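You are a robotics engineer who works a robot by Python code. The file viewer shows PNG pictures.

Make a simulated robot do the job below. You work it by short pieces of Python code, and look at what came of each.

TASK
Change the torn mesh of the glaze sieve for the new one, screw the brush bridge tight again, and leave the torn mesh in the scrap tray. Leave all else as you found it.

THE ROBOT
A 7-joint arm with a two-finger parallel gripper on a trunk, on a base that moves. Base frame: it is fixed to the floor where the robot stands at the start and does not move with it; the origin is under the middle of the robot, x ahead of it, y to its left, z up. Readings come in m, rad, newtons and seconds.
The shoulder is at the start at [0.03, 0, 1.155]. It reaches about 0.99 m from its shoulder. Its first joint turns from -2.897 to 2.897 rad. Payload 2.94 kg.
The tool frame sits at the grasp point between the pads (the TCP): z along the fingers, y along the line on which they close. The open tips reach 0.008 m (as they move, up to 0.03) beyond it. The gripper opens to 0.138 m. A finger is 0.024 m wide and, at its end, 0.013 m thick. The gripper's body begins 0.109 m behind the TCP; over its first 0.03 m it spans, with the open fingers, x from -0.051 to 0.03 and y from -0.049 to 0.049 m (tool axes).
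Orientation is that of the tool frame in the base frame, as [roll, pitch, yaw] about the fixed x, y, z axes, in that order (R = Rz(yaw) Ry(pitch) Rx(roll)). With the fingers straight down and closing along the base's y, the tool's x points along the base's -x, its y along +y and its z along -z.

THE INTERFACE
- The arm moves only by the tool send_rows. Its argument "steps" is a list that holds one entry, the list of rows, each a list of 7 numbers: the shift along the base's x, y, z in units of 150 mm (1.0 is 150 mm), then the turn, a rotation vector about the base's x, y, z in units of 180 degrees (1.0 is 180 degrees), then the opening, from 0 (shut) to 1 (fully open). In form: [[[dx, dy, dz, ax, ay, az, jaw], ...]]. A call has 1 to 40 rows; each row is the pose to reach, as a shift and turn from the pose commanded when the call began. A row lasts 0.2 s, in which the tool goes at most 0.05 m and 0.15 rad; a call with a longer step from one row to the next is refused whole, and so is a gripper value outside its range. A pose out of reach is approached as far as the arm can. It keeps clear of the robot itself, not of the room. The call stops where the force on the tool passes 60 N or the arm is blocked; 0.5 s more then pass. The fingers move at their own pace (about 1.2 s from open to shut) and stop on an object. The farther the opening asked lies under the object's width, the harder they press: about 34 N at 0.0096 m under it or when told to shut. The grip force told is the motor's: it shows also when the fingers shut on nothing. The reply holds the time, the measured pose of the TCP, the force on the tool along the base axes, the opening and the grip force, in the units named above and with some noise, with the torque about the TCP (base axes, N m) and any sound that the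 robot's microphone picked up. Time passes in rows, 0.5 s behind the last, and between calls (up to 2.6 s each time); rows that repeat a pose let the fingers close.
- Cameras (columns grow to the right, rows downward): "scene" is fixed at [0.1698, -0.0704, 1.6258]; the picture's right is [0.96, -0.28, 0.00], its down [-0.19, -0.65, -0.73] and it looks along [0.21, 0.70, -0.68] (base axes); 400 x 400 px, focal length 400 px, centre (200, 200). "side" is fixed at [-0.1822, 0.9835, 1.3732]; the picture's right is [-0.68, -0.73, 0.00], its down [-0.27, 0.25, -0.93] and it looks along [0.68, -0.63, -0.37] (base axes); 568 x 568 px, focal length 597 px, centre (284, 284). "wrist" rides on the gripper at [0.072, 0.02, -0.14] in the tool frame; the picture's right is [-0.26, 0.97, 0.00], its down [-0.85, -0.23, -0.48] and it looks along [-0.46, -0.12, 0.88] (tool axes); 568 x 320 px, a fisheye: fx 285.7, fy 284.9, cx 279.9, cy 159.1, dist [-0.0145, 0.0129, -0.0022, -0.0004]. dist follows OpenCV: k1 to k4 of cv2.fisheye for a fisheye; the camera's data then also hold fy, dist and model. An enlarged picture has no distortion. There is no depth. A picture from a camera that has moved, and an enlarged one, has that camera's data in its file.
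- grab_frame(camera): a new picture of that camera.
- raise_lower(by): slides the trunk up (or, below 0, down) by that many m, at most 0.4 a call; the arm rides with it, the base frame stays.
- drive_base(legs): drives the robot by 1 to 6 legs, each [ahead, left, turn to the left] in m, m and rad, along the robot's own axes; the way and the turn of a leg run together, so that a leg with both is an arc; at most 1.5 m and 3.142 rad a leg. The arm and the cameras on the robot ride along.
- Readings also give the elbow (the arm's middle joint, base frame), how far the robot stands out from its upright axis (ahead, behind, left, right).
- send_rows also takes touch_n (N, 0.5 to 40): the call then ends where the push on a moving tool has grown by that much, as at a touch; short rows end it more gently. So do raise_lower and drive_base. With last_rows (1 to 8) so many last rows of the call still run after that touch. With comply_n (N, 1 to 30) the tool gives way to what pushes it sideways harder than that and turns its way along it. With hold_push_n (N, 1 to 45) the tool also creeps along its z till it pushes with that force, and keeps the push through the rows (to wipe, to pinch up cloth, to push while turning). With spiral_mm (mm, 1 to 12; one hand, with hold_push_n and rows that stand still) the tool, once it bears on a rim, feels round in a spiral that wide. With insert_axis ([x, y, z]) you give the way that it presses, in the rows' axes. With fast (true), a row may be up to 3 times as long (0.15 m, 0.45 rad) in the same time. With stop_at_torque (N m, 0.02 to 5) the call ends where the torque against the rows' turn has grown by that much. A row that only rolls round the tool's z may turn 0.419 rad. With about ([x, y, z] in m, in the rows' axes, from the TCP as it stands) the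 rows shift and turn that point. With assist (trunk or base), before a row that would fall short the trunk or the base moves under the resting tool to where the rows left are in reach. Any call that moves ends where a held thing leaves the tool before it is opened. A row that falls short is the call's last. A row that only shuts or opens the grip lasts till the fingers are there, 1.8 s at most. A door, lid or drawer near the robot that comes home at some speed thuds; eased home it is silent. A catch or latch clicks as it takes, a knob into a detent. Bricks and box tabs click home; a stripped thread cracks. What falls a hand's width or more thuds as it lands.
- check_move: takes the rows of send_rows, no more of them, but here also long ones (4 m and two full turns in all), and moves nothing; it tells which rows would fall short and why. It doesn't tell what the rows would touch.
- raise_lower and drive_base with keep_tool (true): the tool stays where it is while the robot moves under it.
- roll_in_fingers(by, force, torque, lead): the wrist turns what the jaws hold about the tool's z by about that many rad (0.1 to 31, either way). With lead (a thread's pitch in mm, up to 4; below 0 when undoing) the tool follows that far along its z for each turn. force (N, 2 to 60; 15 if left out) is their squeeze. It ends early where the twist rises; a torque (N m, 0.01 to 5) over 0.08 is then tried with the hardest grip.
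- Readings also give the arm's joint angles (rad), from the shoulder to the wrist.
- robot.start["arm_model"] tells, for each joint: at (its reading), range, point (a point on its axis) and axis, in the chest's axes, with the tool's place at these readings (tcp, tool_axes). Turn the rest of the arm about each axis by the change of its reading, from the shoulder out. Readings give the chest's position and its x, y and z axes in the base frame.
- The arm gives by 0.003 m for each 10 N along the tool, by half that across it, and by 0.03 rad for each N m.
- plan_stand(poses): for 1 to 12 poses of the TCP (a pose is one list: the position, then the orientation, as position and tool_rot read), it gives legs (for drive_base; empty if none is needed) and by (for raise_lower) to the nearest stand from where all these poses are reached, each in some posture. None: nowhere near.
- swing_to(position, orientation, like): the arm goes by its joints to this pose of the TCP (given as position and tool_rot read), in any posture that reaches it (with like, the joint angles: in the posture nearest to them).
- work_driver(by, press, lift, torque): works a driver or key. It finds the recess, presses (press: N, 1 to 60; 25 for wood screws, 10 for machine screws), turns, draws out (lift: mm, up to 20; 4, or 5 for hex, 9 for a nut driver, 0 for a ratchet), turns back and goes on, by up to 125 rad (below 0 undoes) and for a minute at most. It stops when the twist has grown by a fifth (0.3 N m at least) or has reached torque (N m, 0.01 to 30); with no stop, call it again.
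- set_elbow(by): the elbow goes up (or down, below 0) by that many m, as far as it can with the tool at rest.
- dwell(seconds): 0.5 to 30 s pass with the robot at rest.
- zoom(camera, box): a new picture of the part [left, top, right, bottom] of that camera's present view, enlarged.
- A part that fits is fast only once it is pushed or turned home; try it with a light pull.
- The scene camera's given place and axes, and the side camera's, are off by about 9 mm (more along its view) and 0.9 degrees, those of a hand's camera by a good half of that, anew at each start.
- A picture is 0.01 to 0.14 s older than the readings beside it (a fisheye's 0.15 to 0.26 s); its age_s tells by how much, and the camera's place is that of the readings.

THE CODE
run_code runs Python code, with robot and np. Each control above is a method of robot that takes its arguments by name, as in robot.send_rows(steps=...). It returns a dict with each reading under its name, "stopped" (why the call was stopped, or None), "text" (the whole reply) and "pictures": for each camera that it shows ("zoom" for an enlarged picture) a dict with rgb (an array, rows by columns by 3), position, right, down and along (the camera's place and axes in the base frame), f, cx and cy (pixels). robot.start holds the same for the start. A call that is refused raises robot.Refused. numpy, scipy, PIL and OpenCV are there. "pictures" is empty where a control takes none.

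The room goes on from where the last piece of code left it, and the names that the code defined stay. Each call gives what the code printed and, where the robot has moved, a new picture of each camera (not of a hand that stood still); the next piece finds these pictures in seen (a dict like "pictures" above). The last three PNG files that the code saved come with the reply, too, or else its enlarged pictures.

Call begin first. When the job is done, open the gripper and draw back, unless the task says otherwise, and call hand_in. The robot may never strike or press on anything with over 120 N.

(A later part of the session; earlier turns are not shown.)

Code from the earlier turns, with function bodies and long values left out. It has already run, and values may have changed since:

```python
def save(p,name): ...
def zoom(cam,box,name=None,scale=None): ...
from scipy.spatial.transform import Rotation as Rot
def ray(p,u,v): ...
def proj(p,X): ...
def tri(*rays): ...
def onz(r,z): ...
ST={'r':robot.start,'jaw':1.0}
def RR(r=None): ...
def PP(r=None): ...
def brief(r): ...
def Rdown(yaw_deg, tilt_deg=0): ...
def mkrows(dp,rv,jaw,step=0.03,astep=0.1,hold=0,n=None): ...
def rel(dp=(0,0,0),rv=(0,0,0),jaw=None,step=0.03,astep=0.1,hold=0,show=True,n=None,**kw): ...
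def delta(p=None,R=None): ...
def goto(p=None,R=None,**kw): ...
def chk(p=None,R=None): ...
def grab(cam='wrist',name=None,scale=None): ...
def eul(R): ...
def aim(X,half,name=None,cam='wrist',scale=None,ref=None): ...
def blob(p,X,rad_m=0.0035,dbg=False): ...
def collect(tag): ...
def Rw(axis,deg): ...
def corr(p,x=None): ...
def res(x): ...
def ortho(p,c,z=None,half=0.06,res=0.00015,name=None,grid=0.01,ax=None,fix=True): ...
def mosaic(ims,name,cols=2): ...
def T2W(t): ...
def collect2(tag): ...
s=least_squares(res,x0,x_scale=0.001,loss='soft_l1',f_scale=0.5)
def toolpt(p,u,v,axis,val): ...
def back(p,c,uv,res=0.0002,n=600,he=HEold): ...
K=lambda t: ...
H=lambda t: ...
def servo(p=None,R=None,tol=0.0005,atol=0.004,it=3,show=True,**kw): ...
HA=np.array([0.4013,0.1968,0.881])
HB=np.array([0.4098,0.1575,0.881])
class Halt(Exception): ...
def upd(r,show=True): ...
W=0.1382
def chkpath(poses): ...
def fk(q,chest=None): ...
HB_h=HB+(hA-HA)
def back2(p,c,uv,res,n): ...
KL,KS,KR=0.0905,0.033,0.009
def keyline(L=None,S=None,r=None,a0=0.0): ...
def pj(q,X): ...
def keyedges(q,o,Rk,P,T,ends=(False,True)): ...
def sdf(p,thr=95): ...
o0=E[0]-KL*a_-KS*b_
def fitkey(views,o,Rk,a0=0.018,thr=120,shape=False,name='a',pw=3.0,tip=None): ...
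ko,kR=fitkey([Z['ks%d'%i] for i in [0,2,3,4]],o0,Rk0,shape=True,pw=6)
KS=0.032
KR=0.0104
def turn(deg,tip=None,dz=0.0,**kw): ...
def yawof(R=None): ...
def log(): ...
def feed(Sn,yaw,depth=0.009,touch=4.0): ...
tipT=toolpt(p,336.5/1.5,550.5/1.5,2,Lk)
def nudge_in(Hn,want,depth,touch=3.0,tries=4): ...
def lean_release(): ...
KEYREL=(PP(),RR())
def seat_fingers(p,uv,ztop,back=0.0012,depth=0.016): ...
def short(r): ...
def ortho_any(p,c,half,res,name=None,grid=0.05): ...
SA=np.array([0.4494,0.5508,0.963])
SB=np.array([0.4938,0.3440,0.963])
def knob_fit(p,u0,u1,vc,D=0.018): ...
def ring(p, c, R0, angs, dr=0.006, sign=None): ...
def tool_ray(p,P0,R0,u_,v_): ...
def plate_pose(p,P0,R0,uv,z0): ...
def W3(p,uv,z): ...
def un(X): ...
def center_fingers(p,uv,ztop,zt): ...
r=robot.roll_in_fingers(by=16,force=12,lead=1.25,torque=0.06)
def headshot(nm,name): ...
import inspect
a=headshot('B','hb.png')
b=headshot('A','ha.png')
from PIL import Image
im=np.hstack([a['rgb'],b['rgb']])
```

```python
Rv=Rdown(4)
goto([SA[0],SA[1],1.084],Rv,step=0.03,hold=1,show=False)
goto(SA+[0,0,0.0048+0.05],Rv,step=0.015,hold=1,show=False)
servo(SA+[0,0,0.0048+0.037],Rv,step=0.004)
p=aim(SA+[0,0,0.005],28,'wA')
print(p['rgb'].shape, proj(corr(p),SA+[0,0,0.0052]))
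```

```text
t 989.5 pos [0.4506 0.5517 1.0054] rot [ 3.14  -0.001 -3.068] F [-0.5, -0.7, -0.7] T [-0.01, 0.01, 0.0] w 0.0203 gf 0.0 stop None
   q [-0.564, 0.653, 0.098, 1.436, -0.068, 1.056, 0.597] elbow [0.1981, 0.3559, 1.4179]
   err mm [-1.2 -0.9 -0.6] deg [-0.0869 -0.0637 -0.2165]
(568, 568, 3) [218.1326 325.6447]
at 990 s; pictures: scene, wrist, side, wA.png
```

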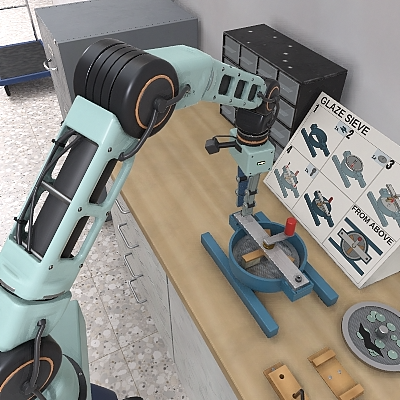

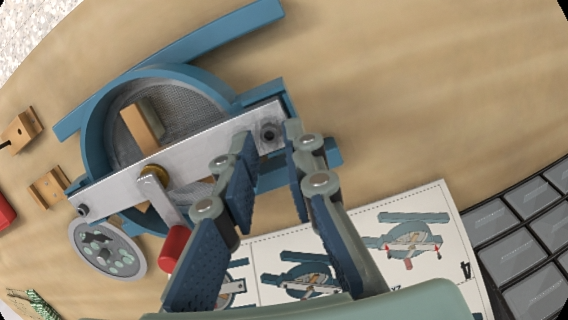

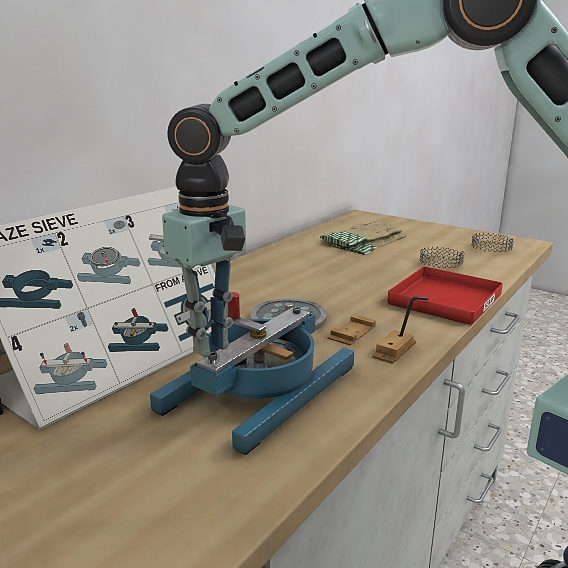

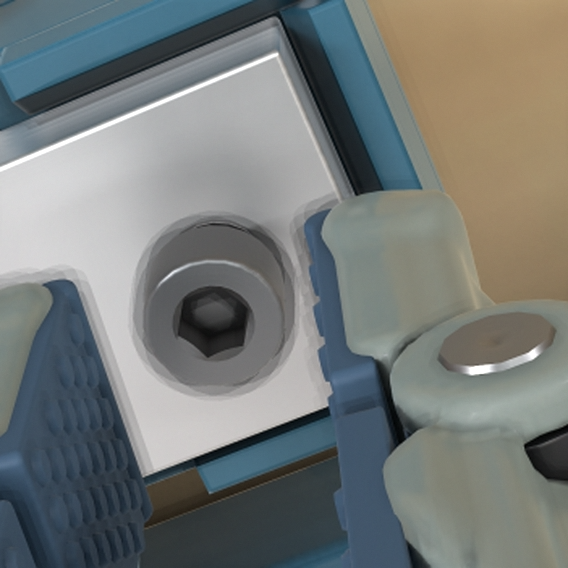

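```python
tgt=center_fingers(p,(214,323),0.963+0.0052,0.9918)
log()
r=robot.roll_in_fingers(by=12.56,force=12,lead=1.25); ST['r']=r; short(r)
ST['jaw']=r['width']/W
a=headshot('A','ha')
```

```text
head in tool [ 1.5843 -1.1652 37.1998] [0.4491 0.5505 0.9682]
err [ 0.5787  0.2389 -0.5   ]
yaw 4.2 z 0.9923 F [-0.5, -0.1, 0.8] Ttip [ 0.06 -0.04 -0.  ] w 0.0203 gf 0.1 
['time: 1038.1', 'position: [0.4487, 0.5502, 0.9888]', 'tool_rot: [-3.132, 0.008, -3.068]', 'force: [0.0, -0.5, -0.6]', 'mean force: [-0.22, 0.1, -0.11]', 'ft_torque: [0.01, 0.02, 0.03]', 'width: 0.0214', 'grip_force: 0.0', 'joint angles: [-0.586, 0.665, 0.075, 1.461, -0.07, 1.018, 0.602]', 'fingers rolled: 12.566', 'strokes: 6']
at 1038 s; pictures: scene, wrist, side, ha.png
```

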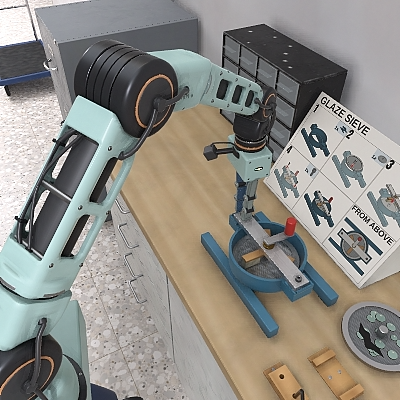

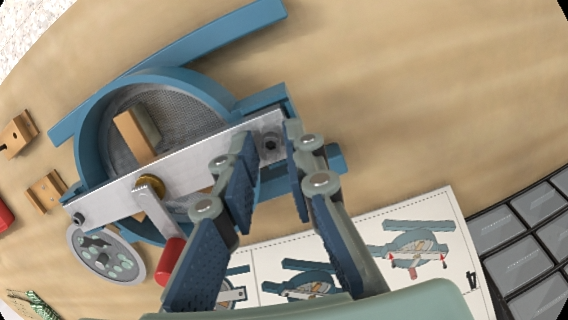

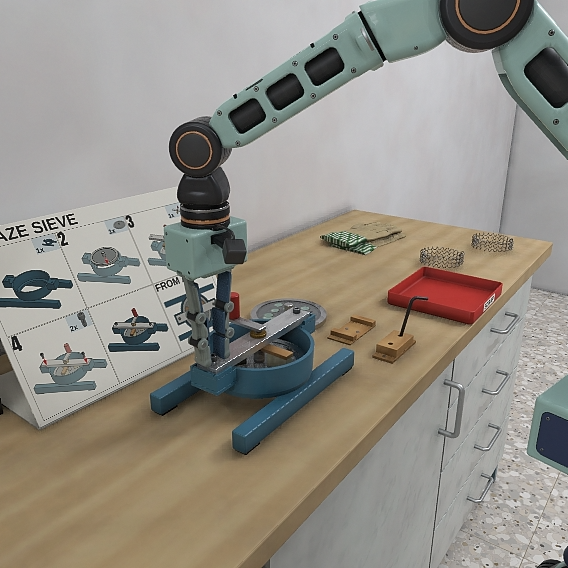

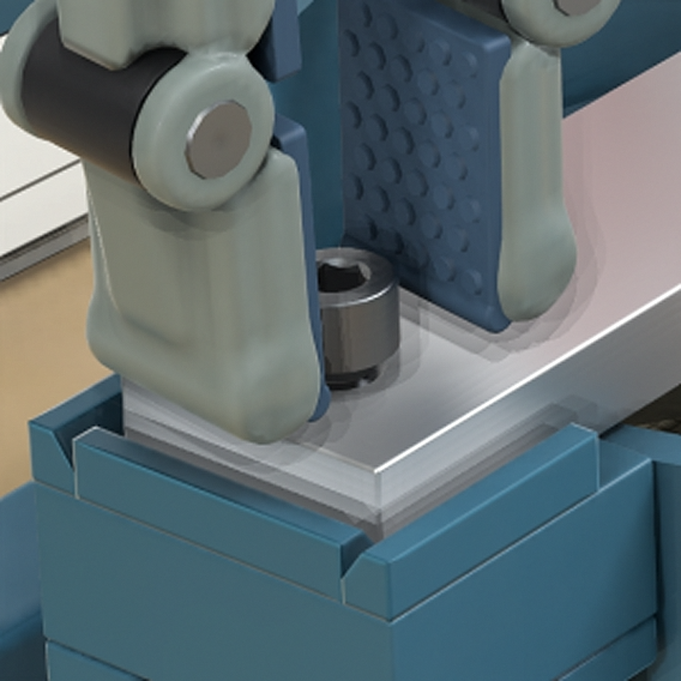

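```python
rel([0,0,0.003],hold=2,show=False); log()
r=robot.roll_in_fingers(by=17,force=12,lead=1.25,torque=0.06); ST['r']=r; short(r)
ST['jaw']=r['width']/W
a=headshot('A','ha')
```

```text
yaw 4.2 z 0.9916 F [-0.1, -0.8, 1.0] Ttip [0.08 0.02 0.01] w 0.0214 gf 0.0 
['time: 1095.5', 'position: [0.4498, 0.5514, 0.9889]', 'tool_rot: [-3.123, 0.009, -3.036]', 'force: [0.0, 0.6, 0.7]', 'mean force: [-0.31, 0.0, -0.03]', 'ft_torque: [0.01, 0.0, 0.0]', 'width: 0.0207', 'grip_force: 0.0', 'joint angles: [-0.592, 0.67, 0.072, 1.456, -0.077, 1.021, 0.578]', 'fingers rolled: 15.254', 'strokes: 8', 'stopped: the twist at the wrist rose to the torque asked for']
at 1096 s; pictures: scene, wrist, side, ha.png
```

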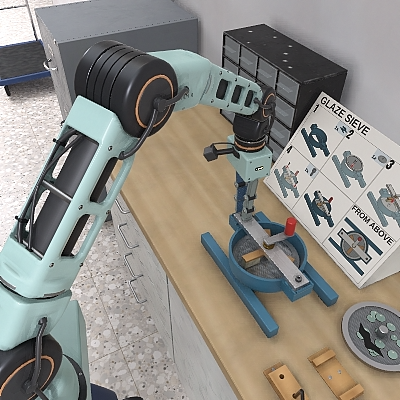

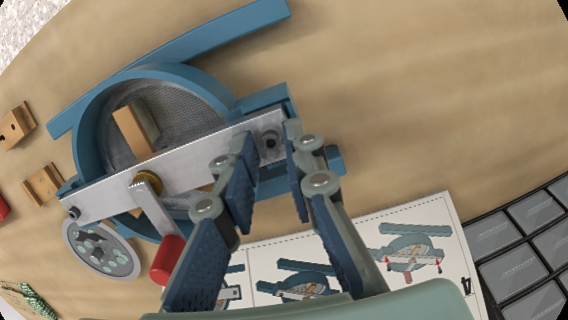

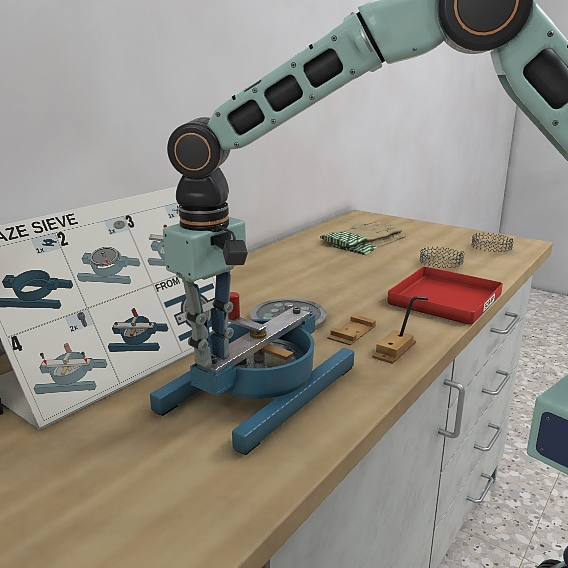

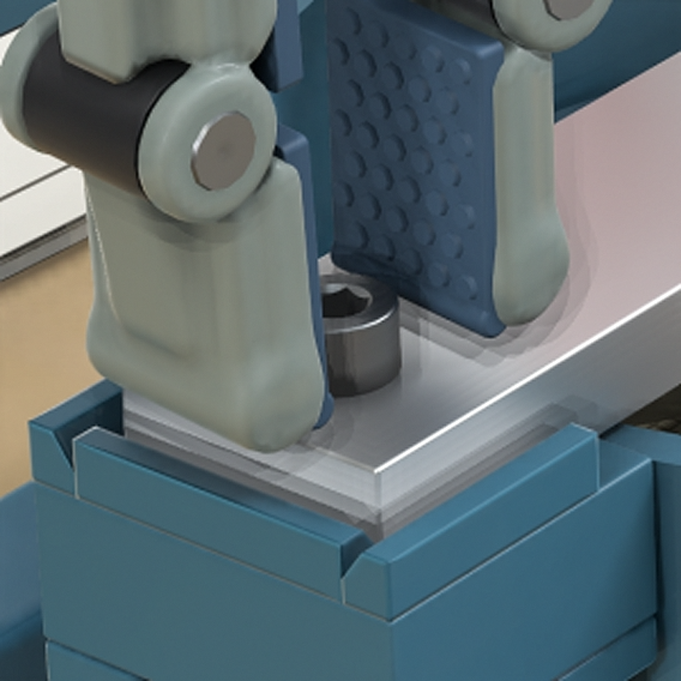

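```python
rel([0,0,0.016],jaw=0.022/W,step=0.004,hold=2,show=False)
pA=aim(SA,20,'sockA')
rel([0,0,0.08],step=0.02,hold=1,show=False)
a=headshot('A','ha')
Rv=Rdown(4)
goto([SB[0],SB[1],1.084],Rv,step=0.03,hold=1,show=False)
goto(SB+[0,0,0.045],Rv,step=0.015,hold=3,show=False)
pB=aim(SB,20,'sockB')
rel([0,0,0.075],step=0.02,hold=2)
```

```text
t 1103.4 pos [0.4949 0.3456 1.0811] rot [-3.137 -0.001 -3.077] F [-0.1, 0.2, 0.6] T [0.02, -0.03, 0.0] w 0.0218 gf 0.0 stop None
   q [-0.243, 0.442, 0.01, 1.55, -0.009, 1.15, 0.187] elbow [0.1694, 0.2617, 1.4646]
at 1103 s; pictures: scene, wrist, side, sockA.png, ha.png, sockB.png
```

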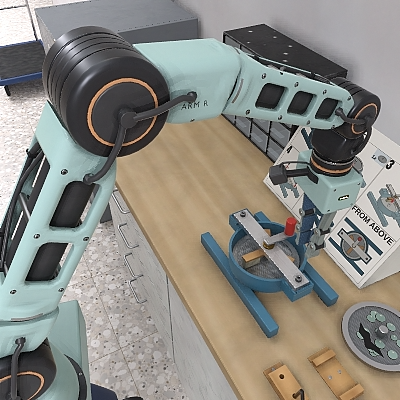

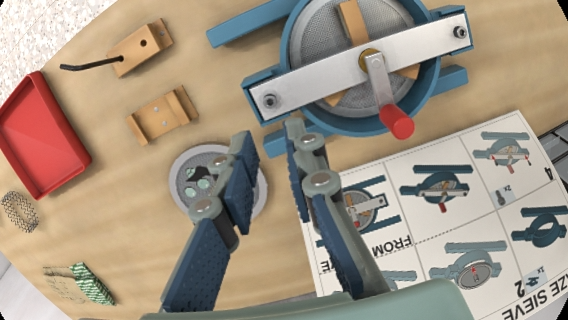

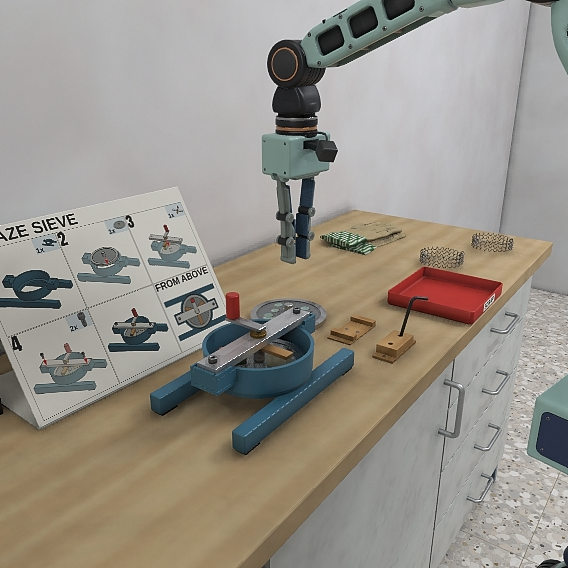

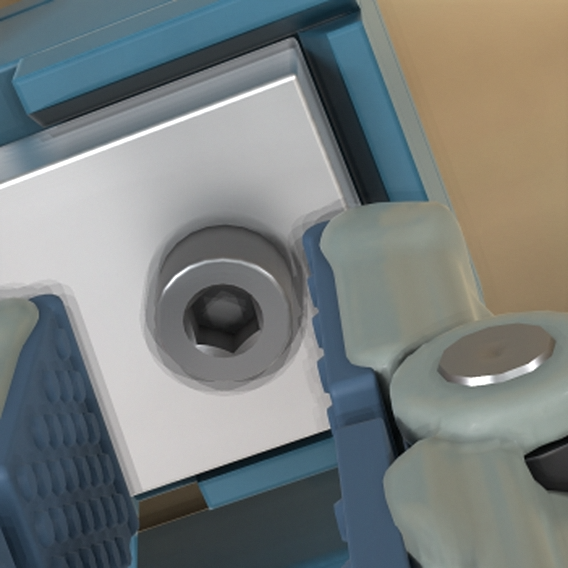

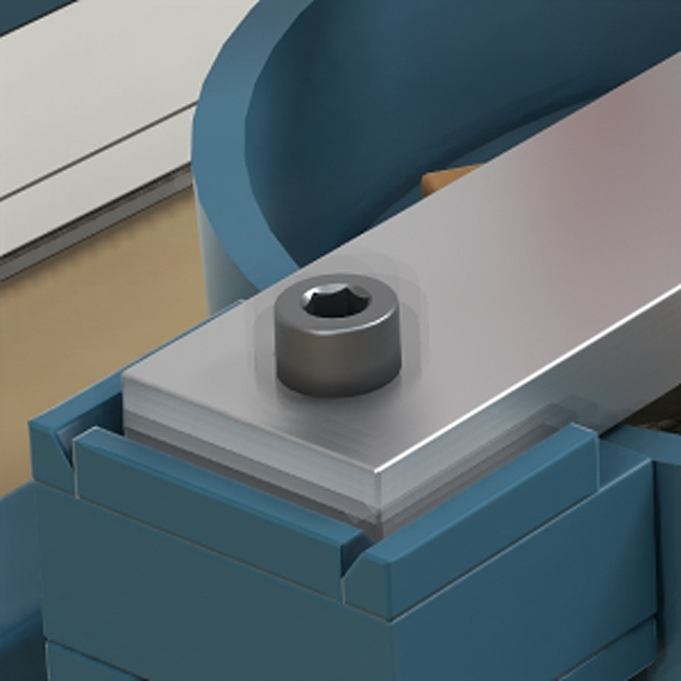

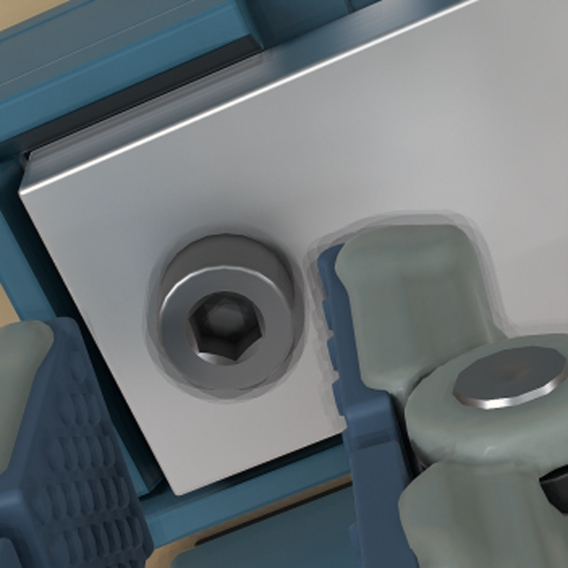

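```python
SA2=onz(ray(corr(pA),223,319),0.963); SB2=onz(ray(corr(pB),226,327),0.963); print(SA2,SB2)
ims=[ortho(pA,SA2,half=0.008,res=0.00003,grid=0.004),ortho(pB,SB2,half=0.008,res=0.00003,grid=0.004)]
mosaic(ims,'socks')
def az(p,c,uv):
    X=onz(ray(corr(p),*uv),0.963)-c; return np.degrees(np.arctan2(X[1],X[0]))%60, np.hypot(*X[:2])*1000
print([np.round(az(pA,SA2,uv),1) for uv in [(233,353),(196,342),(260,326)]])
print([np.round(az(pB,SB2,uv),1) for uv in [(236,361),(197,350),(263,335)]])
ks=zoom('side',[370,280,450,360],'keyside')
print(KEYREL, ko, kR)
```

```text
[0.4487 0.5512 0.963 ] [0.4941 0.3445 0.963 ]
[array([5.3, 3.7]), array([3.6, 3.5]), array([9.4, 3.6])]
[array([3. , 3.6]), array([58.8,  3.7]), array([5.3, 3.6])]
(array([0.4067, 0.1496, 0.9668]), array([[-0.4359, -0.898 ,  0.0607],
       [-0.8905,  0.4401,  0.1157],
       [-0.1306, -0.0036, -0.9914]])) [0.4123 0.158  0.8689] [[-0.1384 -0.4377  0.8884]
 [-0.084  -0.8886 -0.4509]
 [ 0.9868 -0.137   0.0862]]
at 1103 s; pictures: socks.png, keyside.png
```

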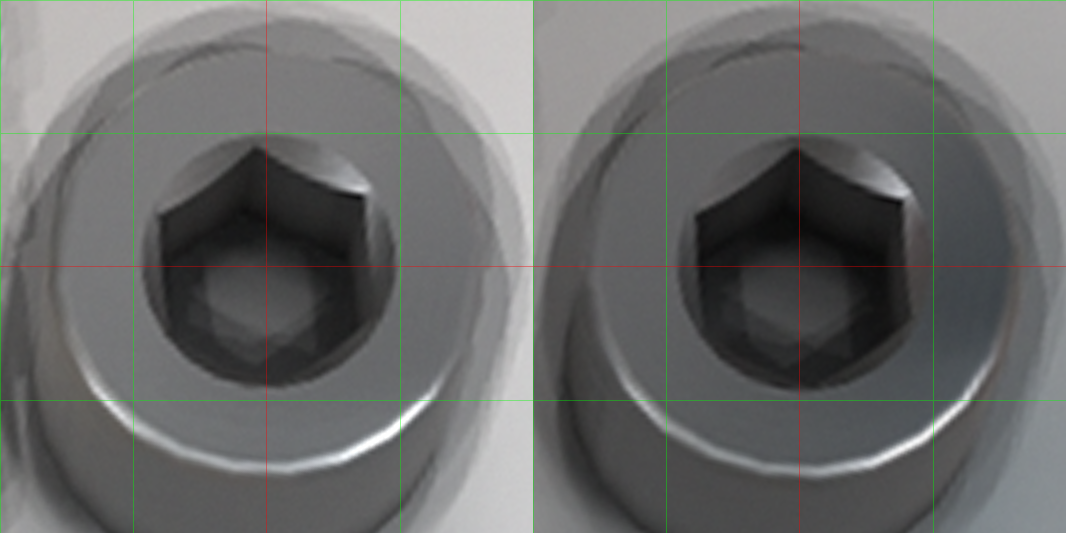

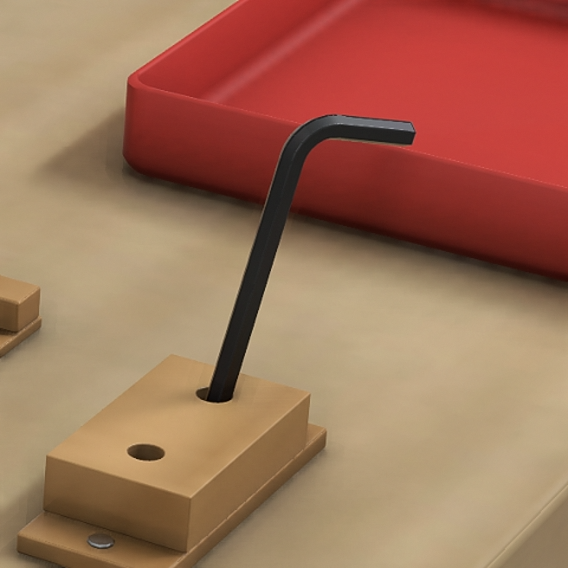

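```python
print(KL,KS,KR)
views=[]
mid=np.array([0.404,0.148,0.925])
poses=[(np.array([0.43,0.19,1.03]),Rdown(10)),(np.array([0.41,0.165,1.02]),Rdown(64)),(np.array([0.385,0.155,1.02]),Rdown(110))]
chkpath([(np.array([0.44,0.2,1.08]),Rdown(10))]+poses)
goto([0.44,0.2,1.08],Rdown(10),hold=0,show=False)
for i,(pp,R_) in enumerate(poses):
    goto(pp,R_,hold=3,show=False)
    views.append(aim(mid,75,'kv%d'%i))
```

```text
0.0905 0.032 0.0104
10 every row is in reach
at 1111 s; pictures: scene, wrist, side, kv0.png, kv1.png, kv2.png
```

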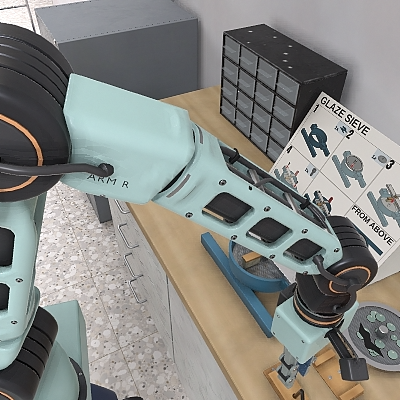

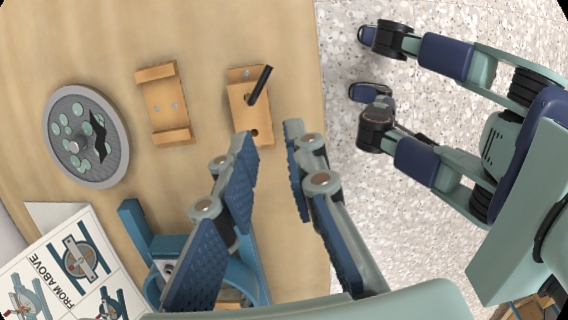

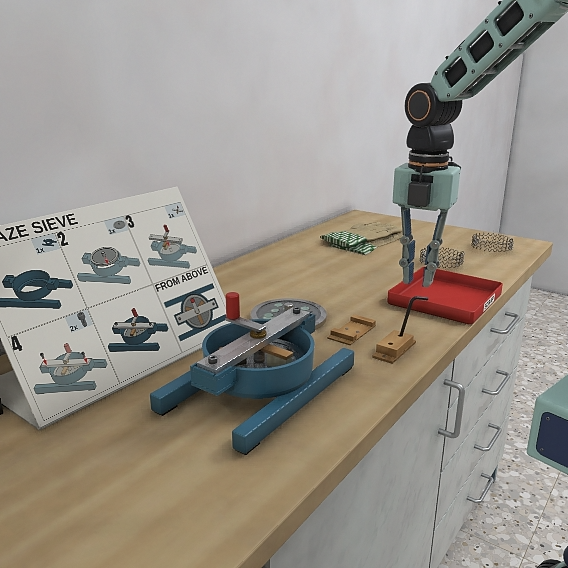

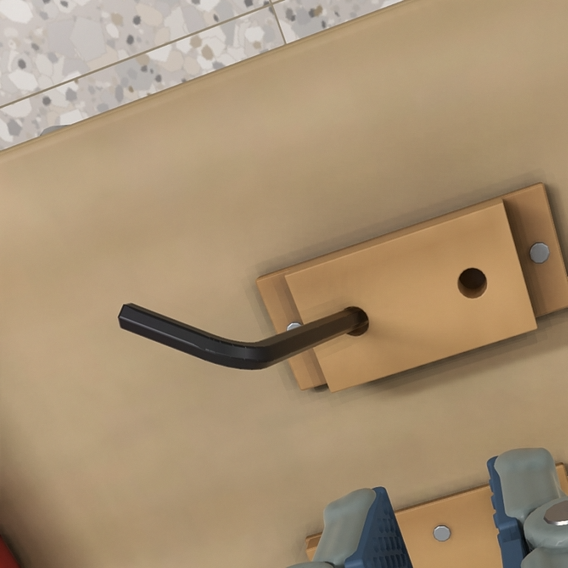

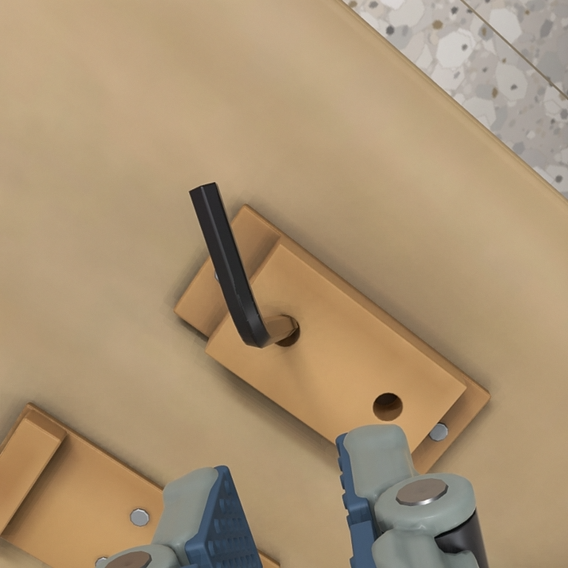

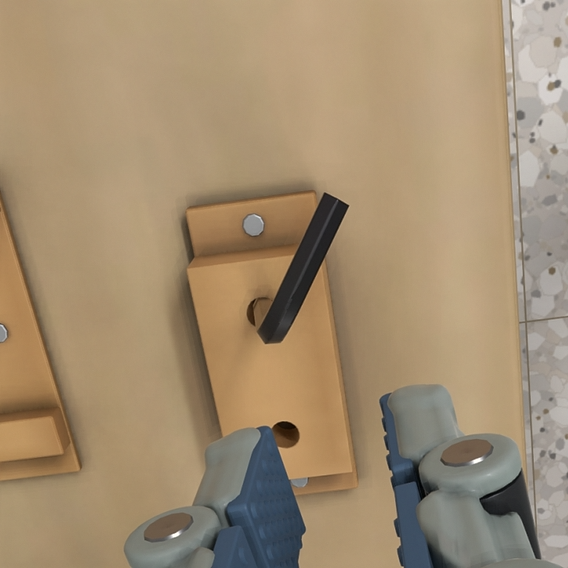

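```python
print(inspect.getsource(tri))
Eend=tri([ray(corr(views[0]),124,317),ray(corr(views[1]),203,187),ray(corr(views[2]),336,200)]); print('end',Eend)
Hh=tri([ray(corr(views[0]),354,321),ray(corr(views[1]),285,331),ray(corr(views[2]),261,312)]); print('hole',Hh)
o0=np.array([0.411,0.160,0.8665]); ax=np.array([-0.08,-0.16,0.984]); ax/=np.linalg.norm(ax)
s=np.array([-0.44,-0.89,0]); s-=ax*(s@ax); s/=np.linalg.norm(s)
R0=np.c_[ax,s,np.cross(ax,s)]
ko2,kR2=fitkey(views,o0,R0,a0=0.03,thr=120,name='fit',pw=3.0)
print(ko2,kR2, 'corner',ko2+KL*kR2[:,0],'end',ko2+KL*kR2[:,0]+KS*kR2[:,1])
```

```text
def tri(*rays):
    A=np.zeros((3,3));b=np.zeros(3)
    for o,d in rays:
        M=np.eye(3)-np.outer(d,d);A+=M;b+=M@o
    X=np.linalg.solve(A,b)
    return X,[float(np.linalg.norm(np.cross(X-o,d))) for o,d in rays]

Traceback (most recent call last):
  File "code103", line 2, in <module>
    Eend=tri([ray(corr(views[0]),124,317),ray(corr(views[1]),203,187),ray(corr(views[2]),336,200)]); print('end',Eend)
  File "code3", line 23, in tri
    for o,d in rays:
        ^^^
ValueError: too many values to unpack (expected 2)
at 1111 s; pictures: none, as the robot has not moved
```

```python
Eend=tri(ray(corr(views[0]),124,317),ray(corr(views[1]),203,187),ray(corr(views[2]),336,200)); print('end',Eend)
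Hh=tri(ray(corr(views[0]),354,321),ray(corr(views[1]),285,331),ray(corr(views[2]),261,312)); print('hole',Hh)
o0=np.array([0.411,0.160,0.8665]); ax=np.array([-0.08,-0.16,0.984]); ax/=np.linalg.norm(ax)
s=np.array([-0.44,-0.89,0]); s-=ax*(s@ax); s/=np.linalg.norm(s)
R0=np.c_[ax,s,np.cross(ax,s)]
ko2,kR2=fitkey(views,o0,R0,a0=0.03,thr=120,name='fit',pw=3.0)
print(ko2,kR2, 'corner',ko2+KL*kR2[:,0],'end',ko2+KL*kR2[:,0]+KS*kR2[:,1])
```

```text
end (array([0.3894, 0.1116, 0.9459]), [0.0005040021371344029, 0.0010217197072643525, 0.0005445162119344627])
hole (array([0.4105, 0.1586, 0.8758]), [0.0004671876196339098, 0.0012125119384597768, 0.00098273077221271])
rms 0.3432163608210167 shape [-0.  0.] view offs [[ 0.3447  0.0995 -1.1629]
 [-0.653   0.5422 -1.4866]
 [ 0.3083 -0.6417  2.6495]]
[0.4081 0.1664 0.8679] [[-0.0725 -0.3634  0.9288]
 [-0.2898 -0.8834 -0.3682]
 [ 0.9544 -0.2958 -0.0413]] corner [0.4015 0.1402 0.9543] end [0.3899 0.112  0.9448]
at 1111 s; pictures: fit.png
```

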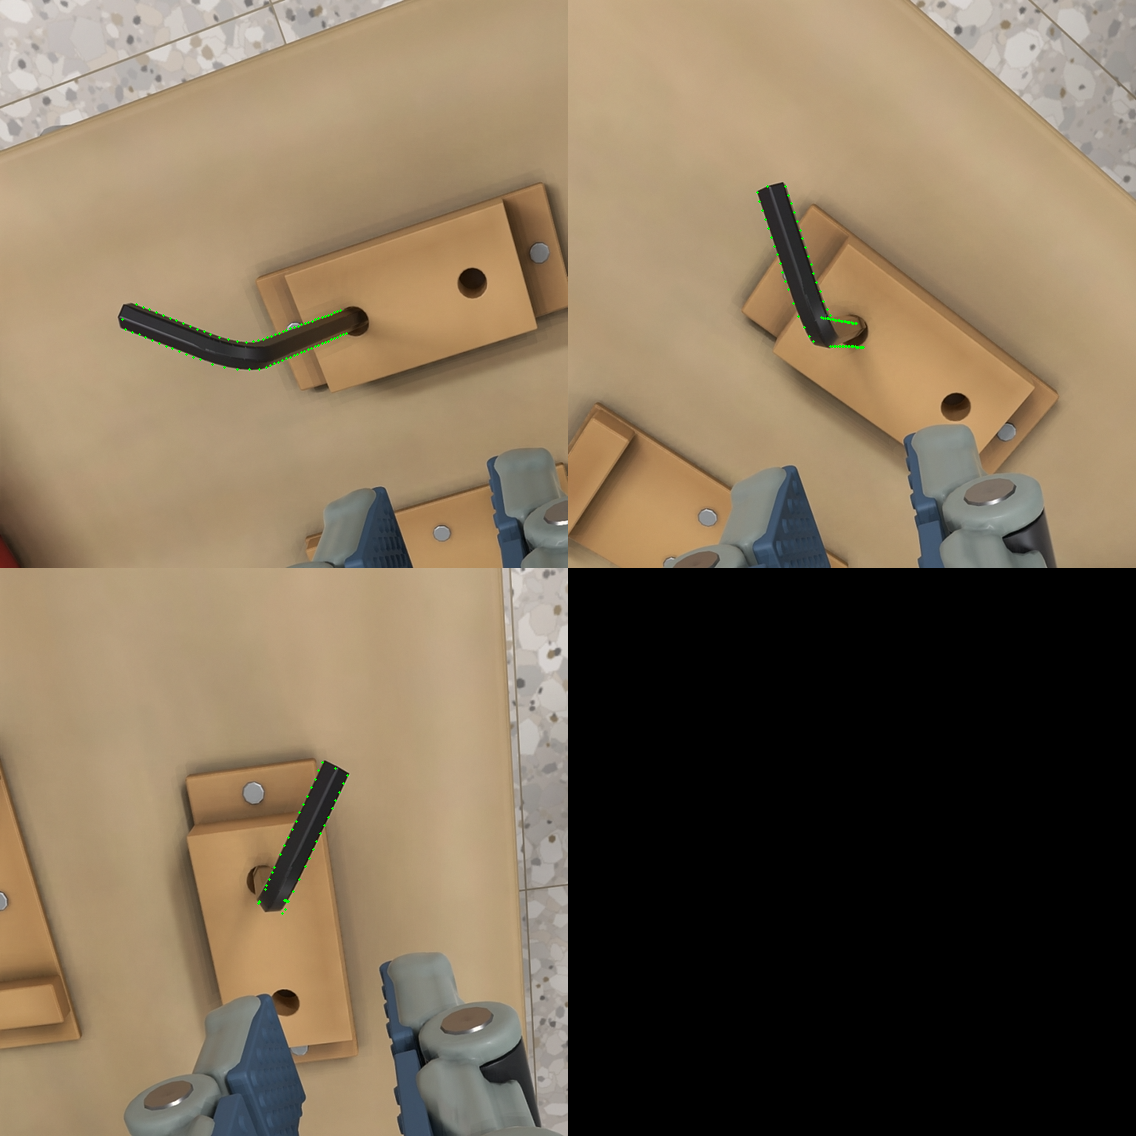

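```python
print(HB,HB_h)
for v in views:
    pass
print([onz(ray(corr(v),*uv),0.881) for v,uv in zip(views,[(354,321),(285,331),(261,312)])])
# side camera: rays on the key's vertical plane, shifted so the hole matches
sd=np.array([-0.42,-0.907,0]); nn=np.cross(sd,[0,0,1.])
o,d=ray(ks,216,396); Xh=o+d*((HB[2]-o[2])/d[2]); off=HB-Xh; print('side off',off)
def onpl(uv):
    o,d=ray(ks,*uv); o=o+off; X=o+d*((HB-o)@nn)/(d@nn); return (X-HB)@sd*1000,(X-HB)[2]*1000
for uv in [(222,393),(250,293),(285,175),(345,126),(412,133)]: print(uv,np.round(onpl(uv),1))
ko3,kR3=fitkey([views[0]],np.array([0.4112,0.1597,0.867]),R0,a0=0.03,thr=120,name='fit',pw=10.0,tip=np.array([0.4112,0.1597,0.867]))
print(ko3,kR3, 'corner',ko3+KL*kR3[:,0],'end',ko3+KL*kR3[:,0]+KS*kR3[:,1])
```

```text
[0.4098 0.1575 0.881 ] [0.4116 0.1574 0.881 ]
[array([0.4094, 0.1589, 0.881 ]), array([0.4086, 0.1586, 0.881 ]), array([0.4109, 0.1567, 0.881 ])]
side off [0.0124 0.0043 0.    ]
(222, 393) [1.7 0.6]
(250, 293) [ 7.5 28.4]
(285, 175) [14.9 60.6]
(345, 126) [31.1 72.1]
(412, 133) [51.  67.5]
rms 0.1436212452288207 shape [-0.  0.] view offs [[-0.1663 -0.0792  0.0446]]
[0.4105 0.1594 0.8672] [[-0.1008 -0.3842  0.9177]
 [-0.1957 -0.8967 -0.397 ]
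 [ 0.9755 -0.2196  0.0152]] corner [0.4014 0.1417 0.9555] end [0.3891 0.113  0.9484]
at 1111 s; pictures: fit.png
```

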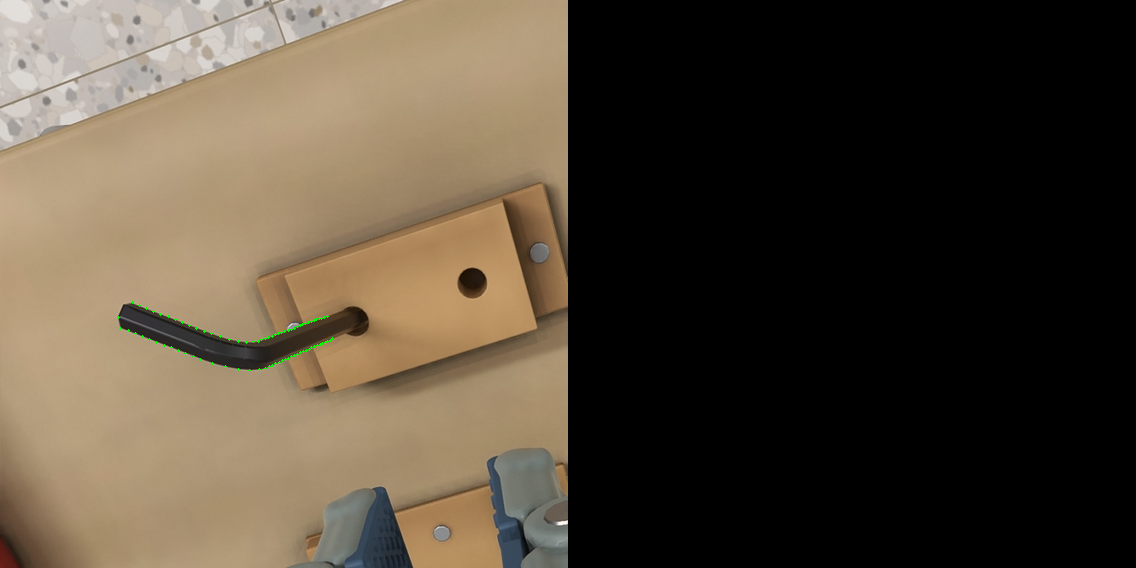

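```python
zt=-kR3[:,0]; xt=kR3[:,1]; Rg=np.c_[xt,np.cross(zt,xt),zt]
corner=ko3+KL*kR3[:,0]
Pg=corner-0.008*zt-0.001*Rg[:,1]
print(Pg,Rg, np.linalg.det(Rg))
goto(Pg-0.055*zt,Rg,jaw=0.024/W,hold=1,show=False)
goto(Pg-0.03*zt,Rg,step=0.008,hold=1,show=False)
goto(Pg,Rg,step=0.002,touch_n=3,hold=2,show=False)
servo(Pg,Rg)
p=aim(corner-0.02*kR3[:,0],60,'g1')
ks2=zoom('side',[370,260,460,350],'g2')
```

```text
[0.4015 0.1397 0.9633] [[-0.3842 -0.9177  0.1008]
 [-0.8967  0.397   0.1957]
 [-0.2196 -0.0152 -0.9755]] 0.9999999999999998
t 1120.2 pos [0.4002 0.1403 0.9637] rot [-3.13   0.218 -1.974] F [-0.4, -0.5, 0.2] T [-0.02, 0.0, -0.02] w 0.0238 gf 0.1 stop None
   q [0.438, 0.361, 0.127, 2.1, 0.279, 0.674, -1.707] elbow [0.1354, 0.1536, 1.476]
   err mm [ 1.3168 -0.5833 -0.4108] deg [ 0.09   -0.2816 -0.1429]
at 1120 s; pictures: scene, wrist, side, g1.png, g2.png
```

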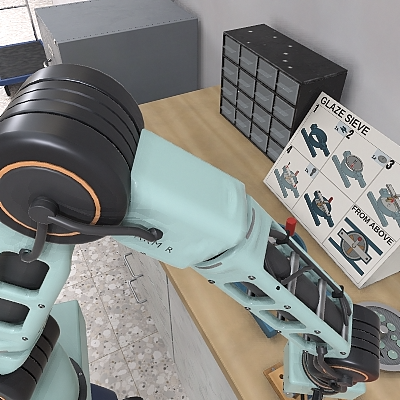

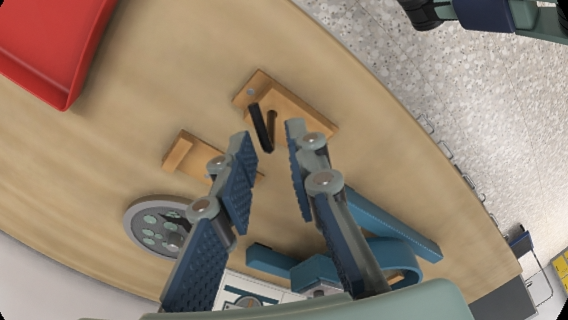

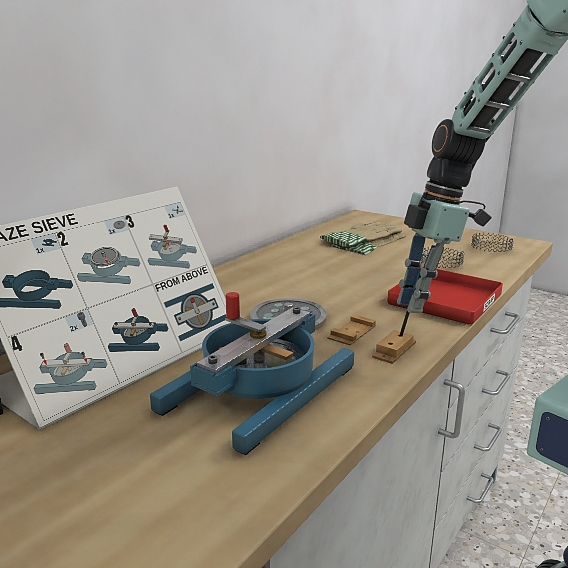

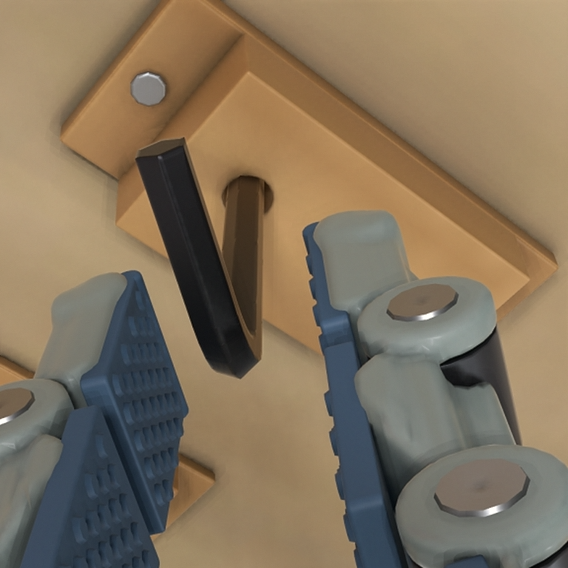

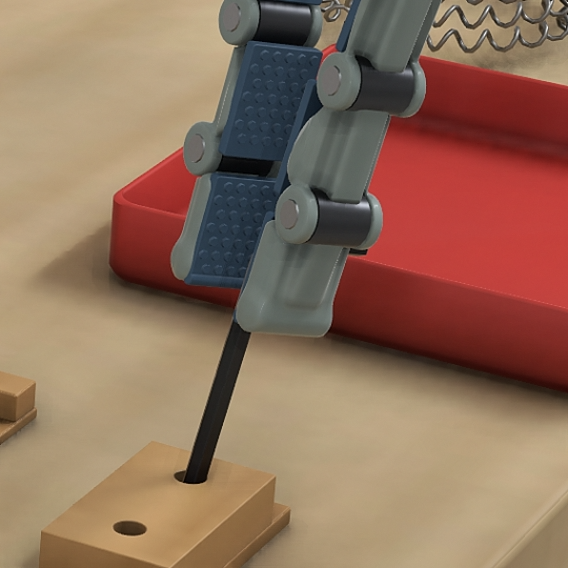

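```python
print('end',toolpt(p,162,147,2,0.008)*1000,'hole',toolpt(p,247,192,2,(0.881-PP()[2])/RR()[2,2])*1000,'bend',toolpt(p,238,365,0,0.001)*1000)
print('old tipT',tipT)
rel(jaw=0.014/W,hold=2,show=False); log()
rel(jaw=0.009/W,hold=2,show=False); log()
rel(jaw=0.004/W,hold=3,show=False); log()
rel(jaw=0.0,hold=4,show=False); log()
p=aim(corner-0.02*kR3[:,0],60,'g1')
```

```text
end [33.3214 -0.5513  8.    ] hole [-0.6457 -0.4899 84.7105] bend [ 1.     -0.2683 10.6661]
old tipT [0.003  0.0025 0.1021]
yaw 66.9 z 0.9637 F [0.6, 0.0, -1.2] Ttip [0.01 0.02 0.04] w 0.0140 gf 0.0 
yaw 66.9 z 0.9637 F [0.0, -0.2, -0.7] Ttip [0.02 0.01 0.01] w 0.0096 gf 0.1 
yaw 66.9 z 0.9637 F [-0.1, -0.2, -0.3] Ttip [ 0.04  0.03 -0.02] w 0.0060 gf 8.1 
yaw 66.9 z 0.9637 F [0.8, 0.4, -0.9] Ttip [-0.01  0.06  0.  ] w 0.0060 gf 7.9
at 1129 s; pictures: scene, wrist, side, g1.png
```

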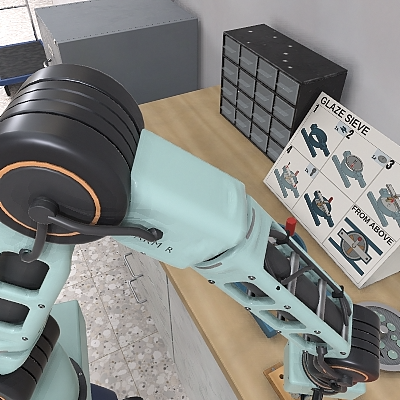

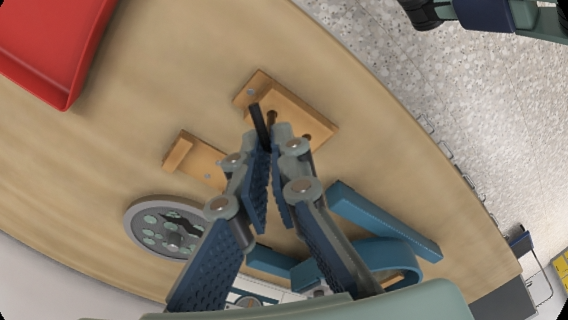

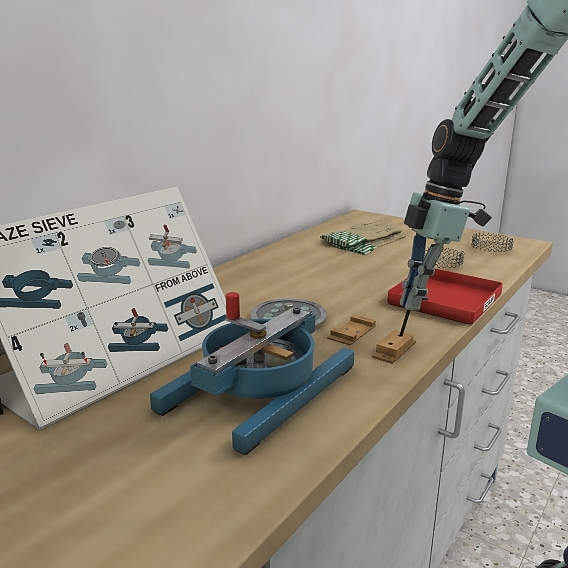

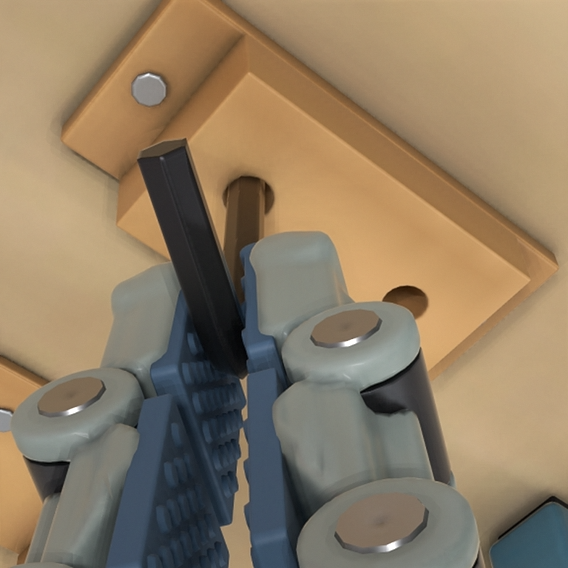

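```python
r=robot.dwell(seconds=1.0); ST['r']=r; log()
rel(jaw=0.0,hold=5,show=False); log()
```

```text
yaw 66.9 z 0.9637 F [0.2, -0.3, 0.0] Ttip [ 0.03 -0.01 -0.01] w 0.0060 gf 7.7 
yaw 66.9 z 0.9637 F [-0.3, 0.5, -0.4] Ttip [-0.04 -0.02  0.  ] w 0.0060 gf 7.1
at 1132 s; pictures: scene, wrist, side
```

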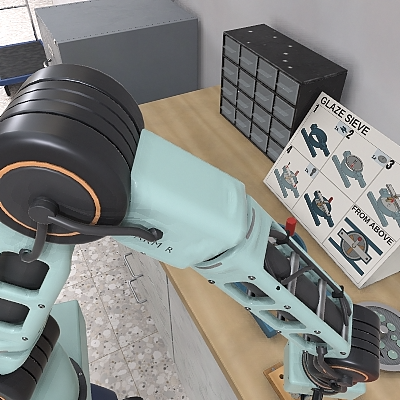

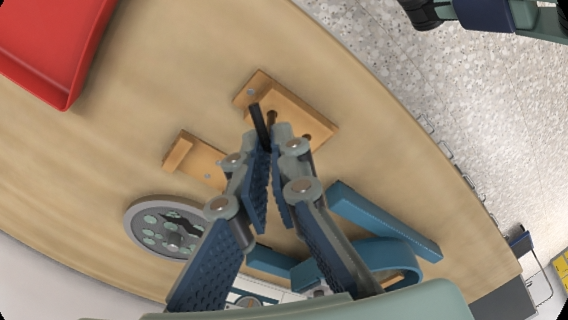

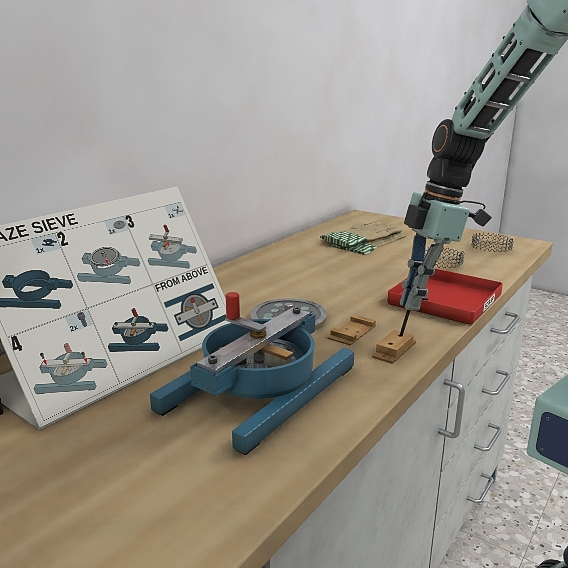

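```python
rel(jaw=0.011/W,hold=3,show=False); log()
rel(jaw=0.0,hold=5,show=False); log()
p=aim(corner-0.02*kR3[:,0],60,'g1')
```

```text
yaw 66.9 z 0.9652 F [0.7, 0.3, 0.9] Ttip [-0.05  0.05 -0.04] w 0.0112 gf 0.0 
yaw 66.9 z 0.9651 F [0.3, -0.2, 0.3] Ttip [0.   0.05 0.01] w 0.0060 gf 33.0
at 1135 s; pictures: scene, wrist, side, g1.png
```

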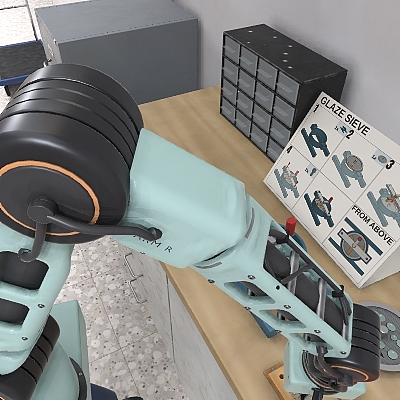

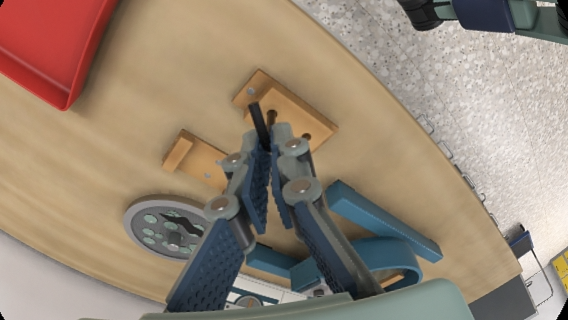

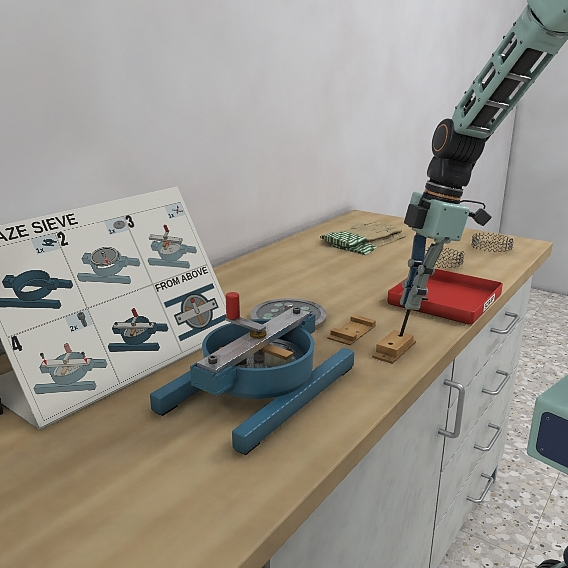

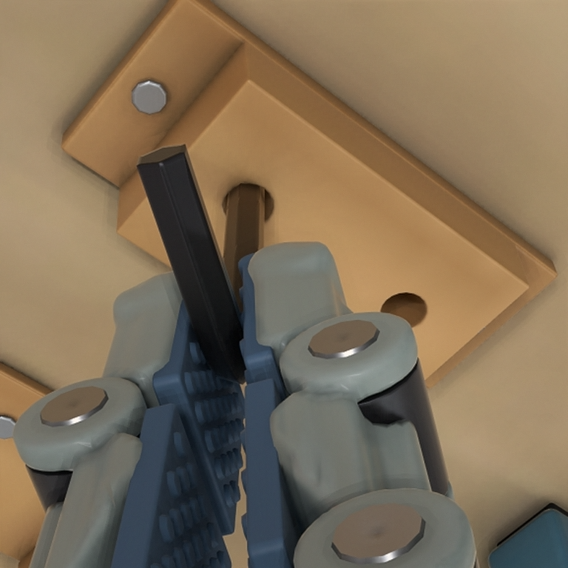

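```python
tipT=np.array([0.0,0.0,0.1016])
piv=T2W([0,0,0.1016-0.0075])
Rv=Rdown(66)
rv=Rot.from_matrix(Rv@RR().T).as_rotvec()
rel([0,0,0.002],rv,astep=0.025,hold=1,about=list(map(float,piv-PP())),show=False); log()
rel([0,0,0.022],step=0.002,hold=2,show=False); log()
spot=(HA+HB)/2 if len(HA)==3 else np.r_[(HA+HB[:2])/2,0.881]
spot=np.array([spot[0],spot[1],0.881]); print(spot)
goto(spot+[0,0,0.006]-Rv@tipT,Rv,step=0.006,hold=2,show=False)
p=aim(T2W(tipT),30,'tip0')
rel([0,0,-0.012],step=0.0005,touch_n=2.0,show=False); log()
r=robot.dwell(seconds=1.0); ST['r']=r; print(r['position'],r['mean_force'] if 'mean_force' in r else r['force'])
p=aim(T2W(tipT),30,'tip1'); ks=aim(T2W(tipT)+[-0.0124,-0.0043,0.02],40,'tip2',cam='side')
print('Lk',PP()[2]-0.881)
```

```text
yaw 65.6 z 0.9671 F [0.5, -0.1, 0.2] Ttip [ 0.    0.04 -0.04] w 0.0060 gf 33.6 
yaw 65.8 z 0.9898 F [0.7, 1.3, -0.6] Ttip [-0.14  0.08  0.01] w 0.0060 gf 33.2 
[0.4055 0.1772 0.881 ]
yaw 65.8 z 0.9822 F [0.4, -0.5, -0.8] Ttip [0.05 0.03 0.  ] w 0.0060 gf 33.4 stopped in row 16: the force on the tool changed by as much as was asked; the commanded pose now lies on the row's line, as far along as the tool got
[0.4055, 0.177, 0.9822] [-0.2, -0.2, 0.0]
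Lk 0.10119999999999996
at 1146 s; pictures: scene, wrist, side, tip0.png, tip1.png, tip2.png
```

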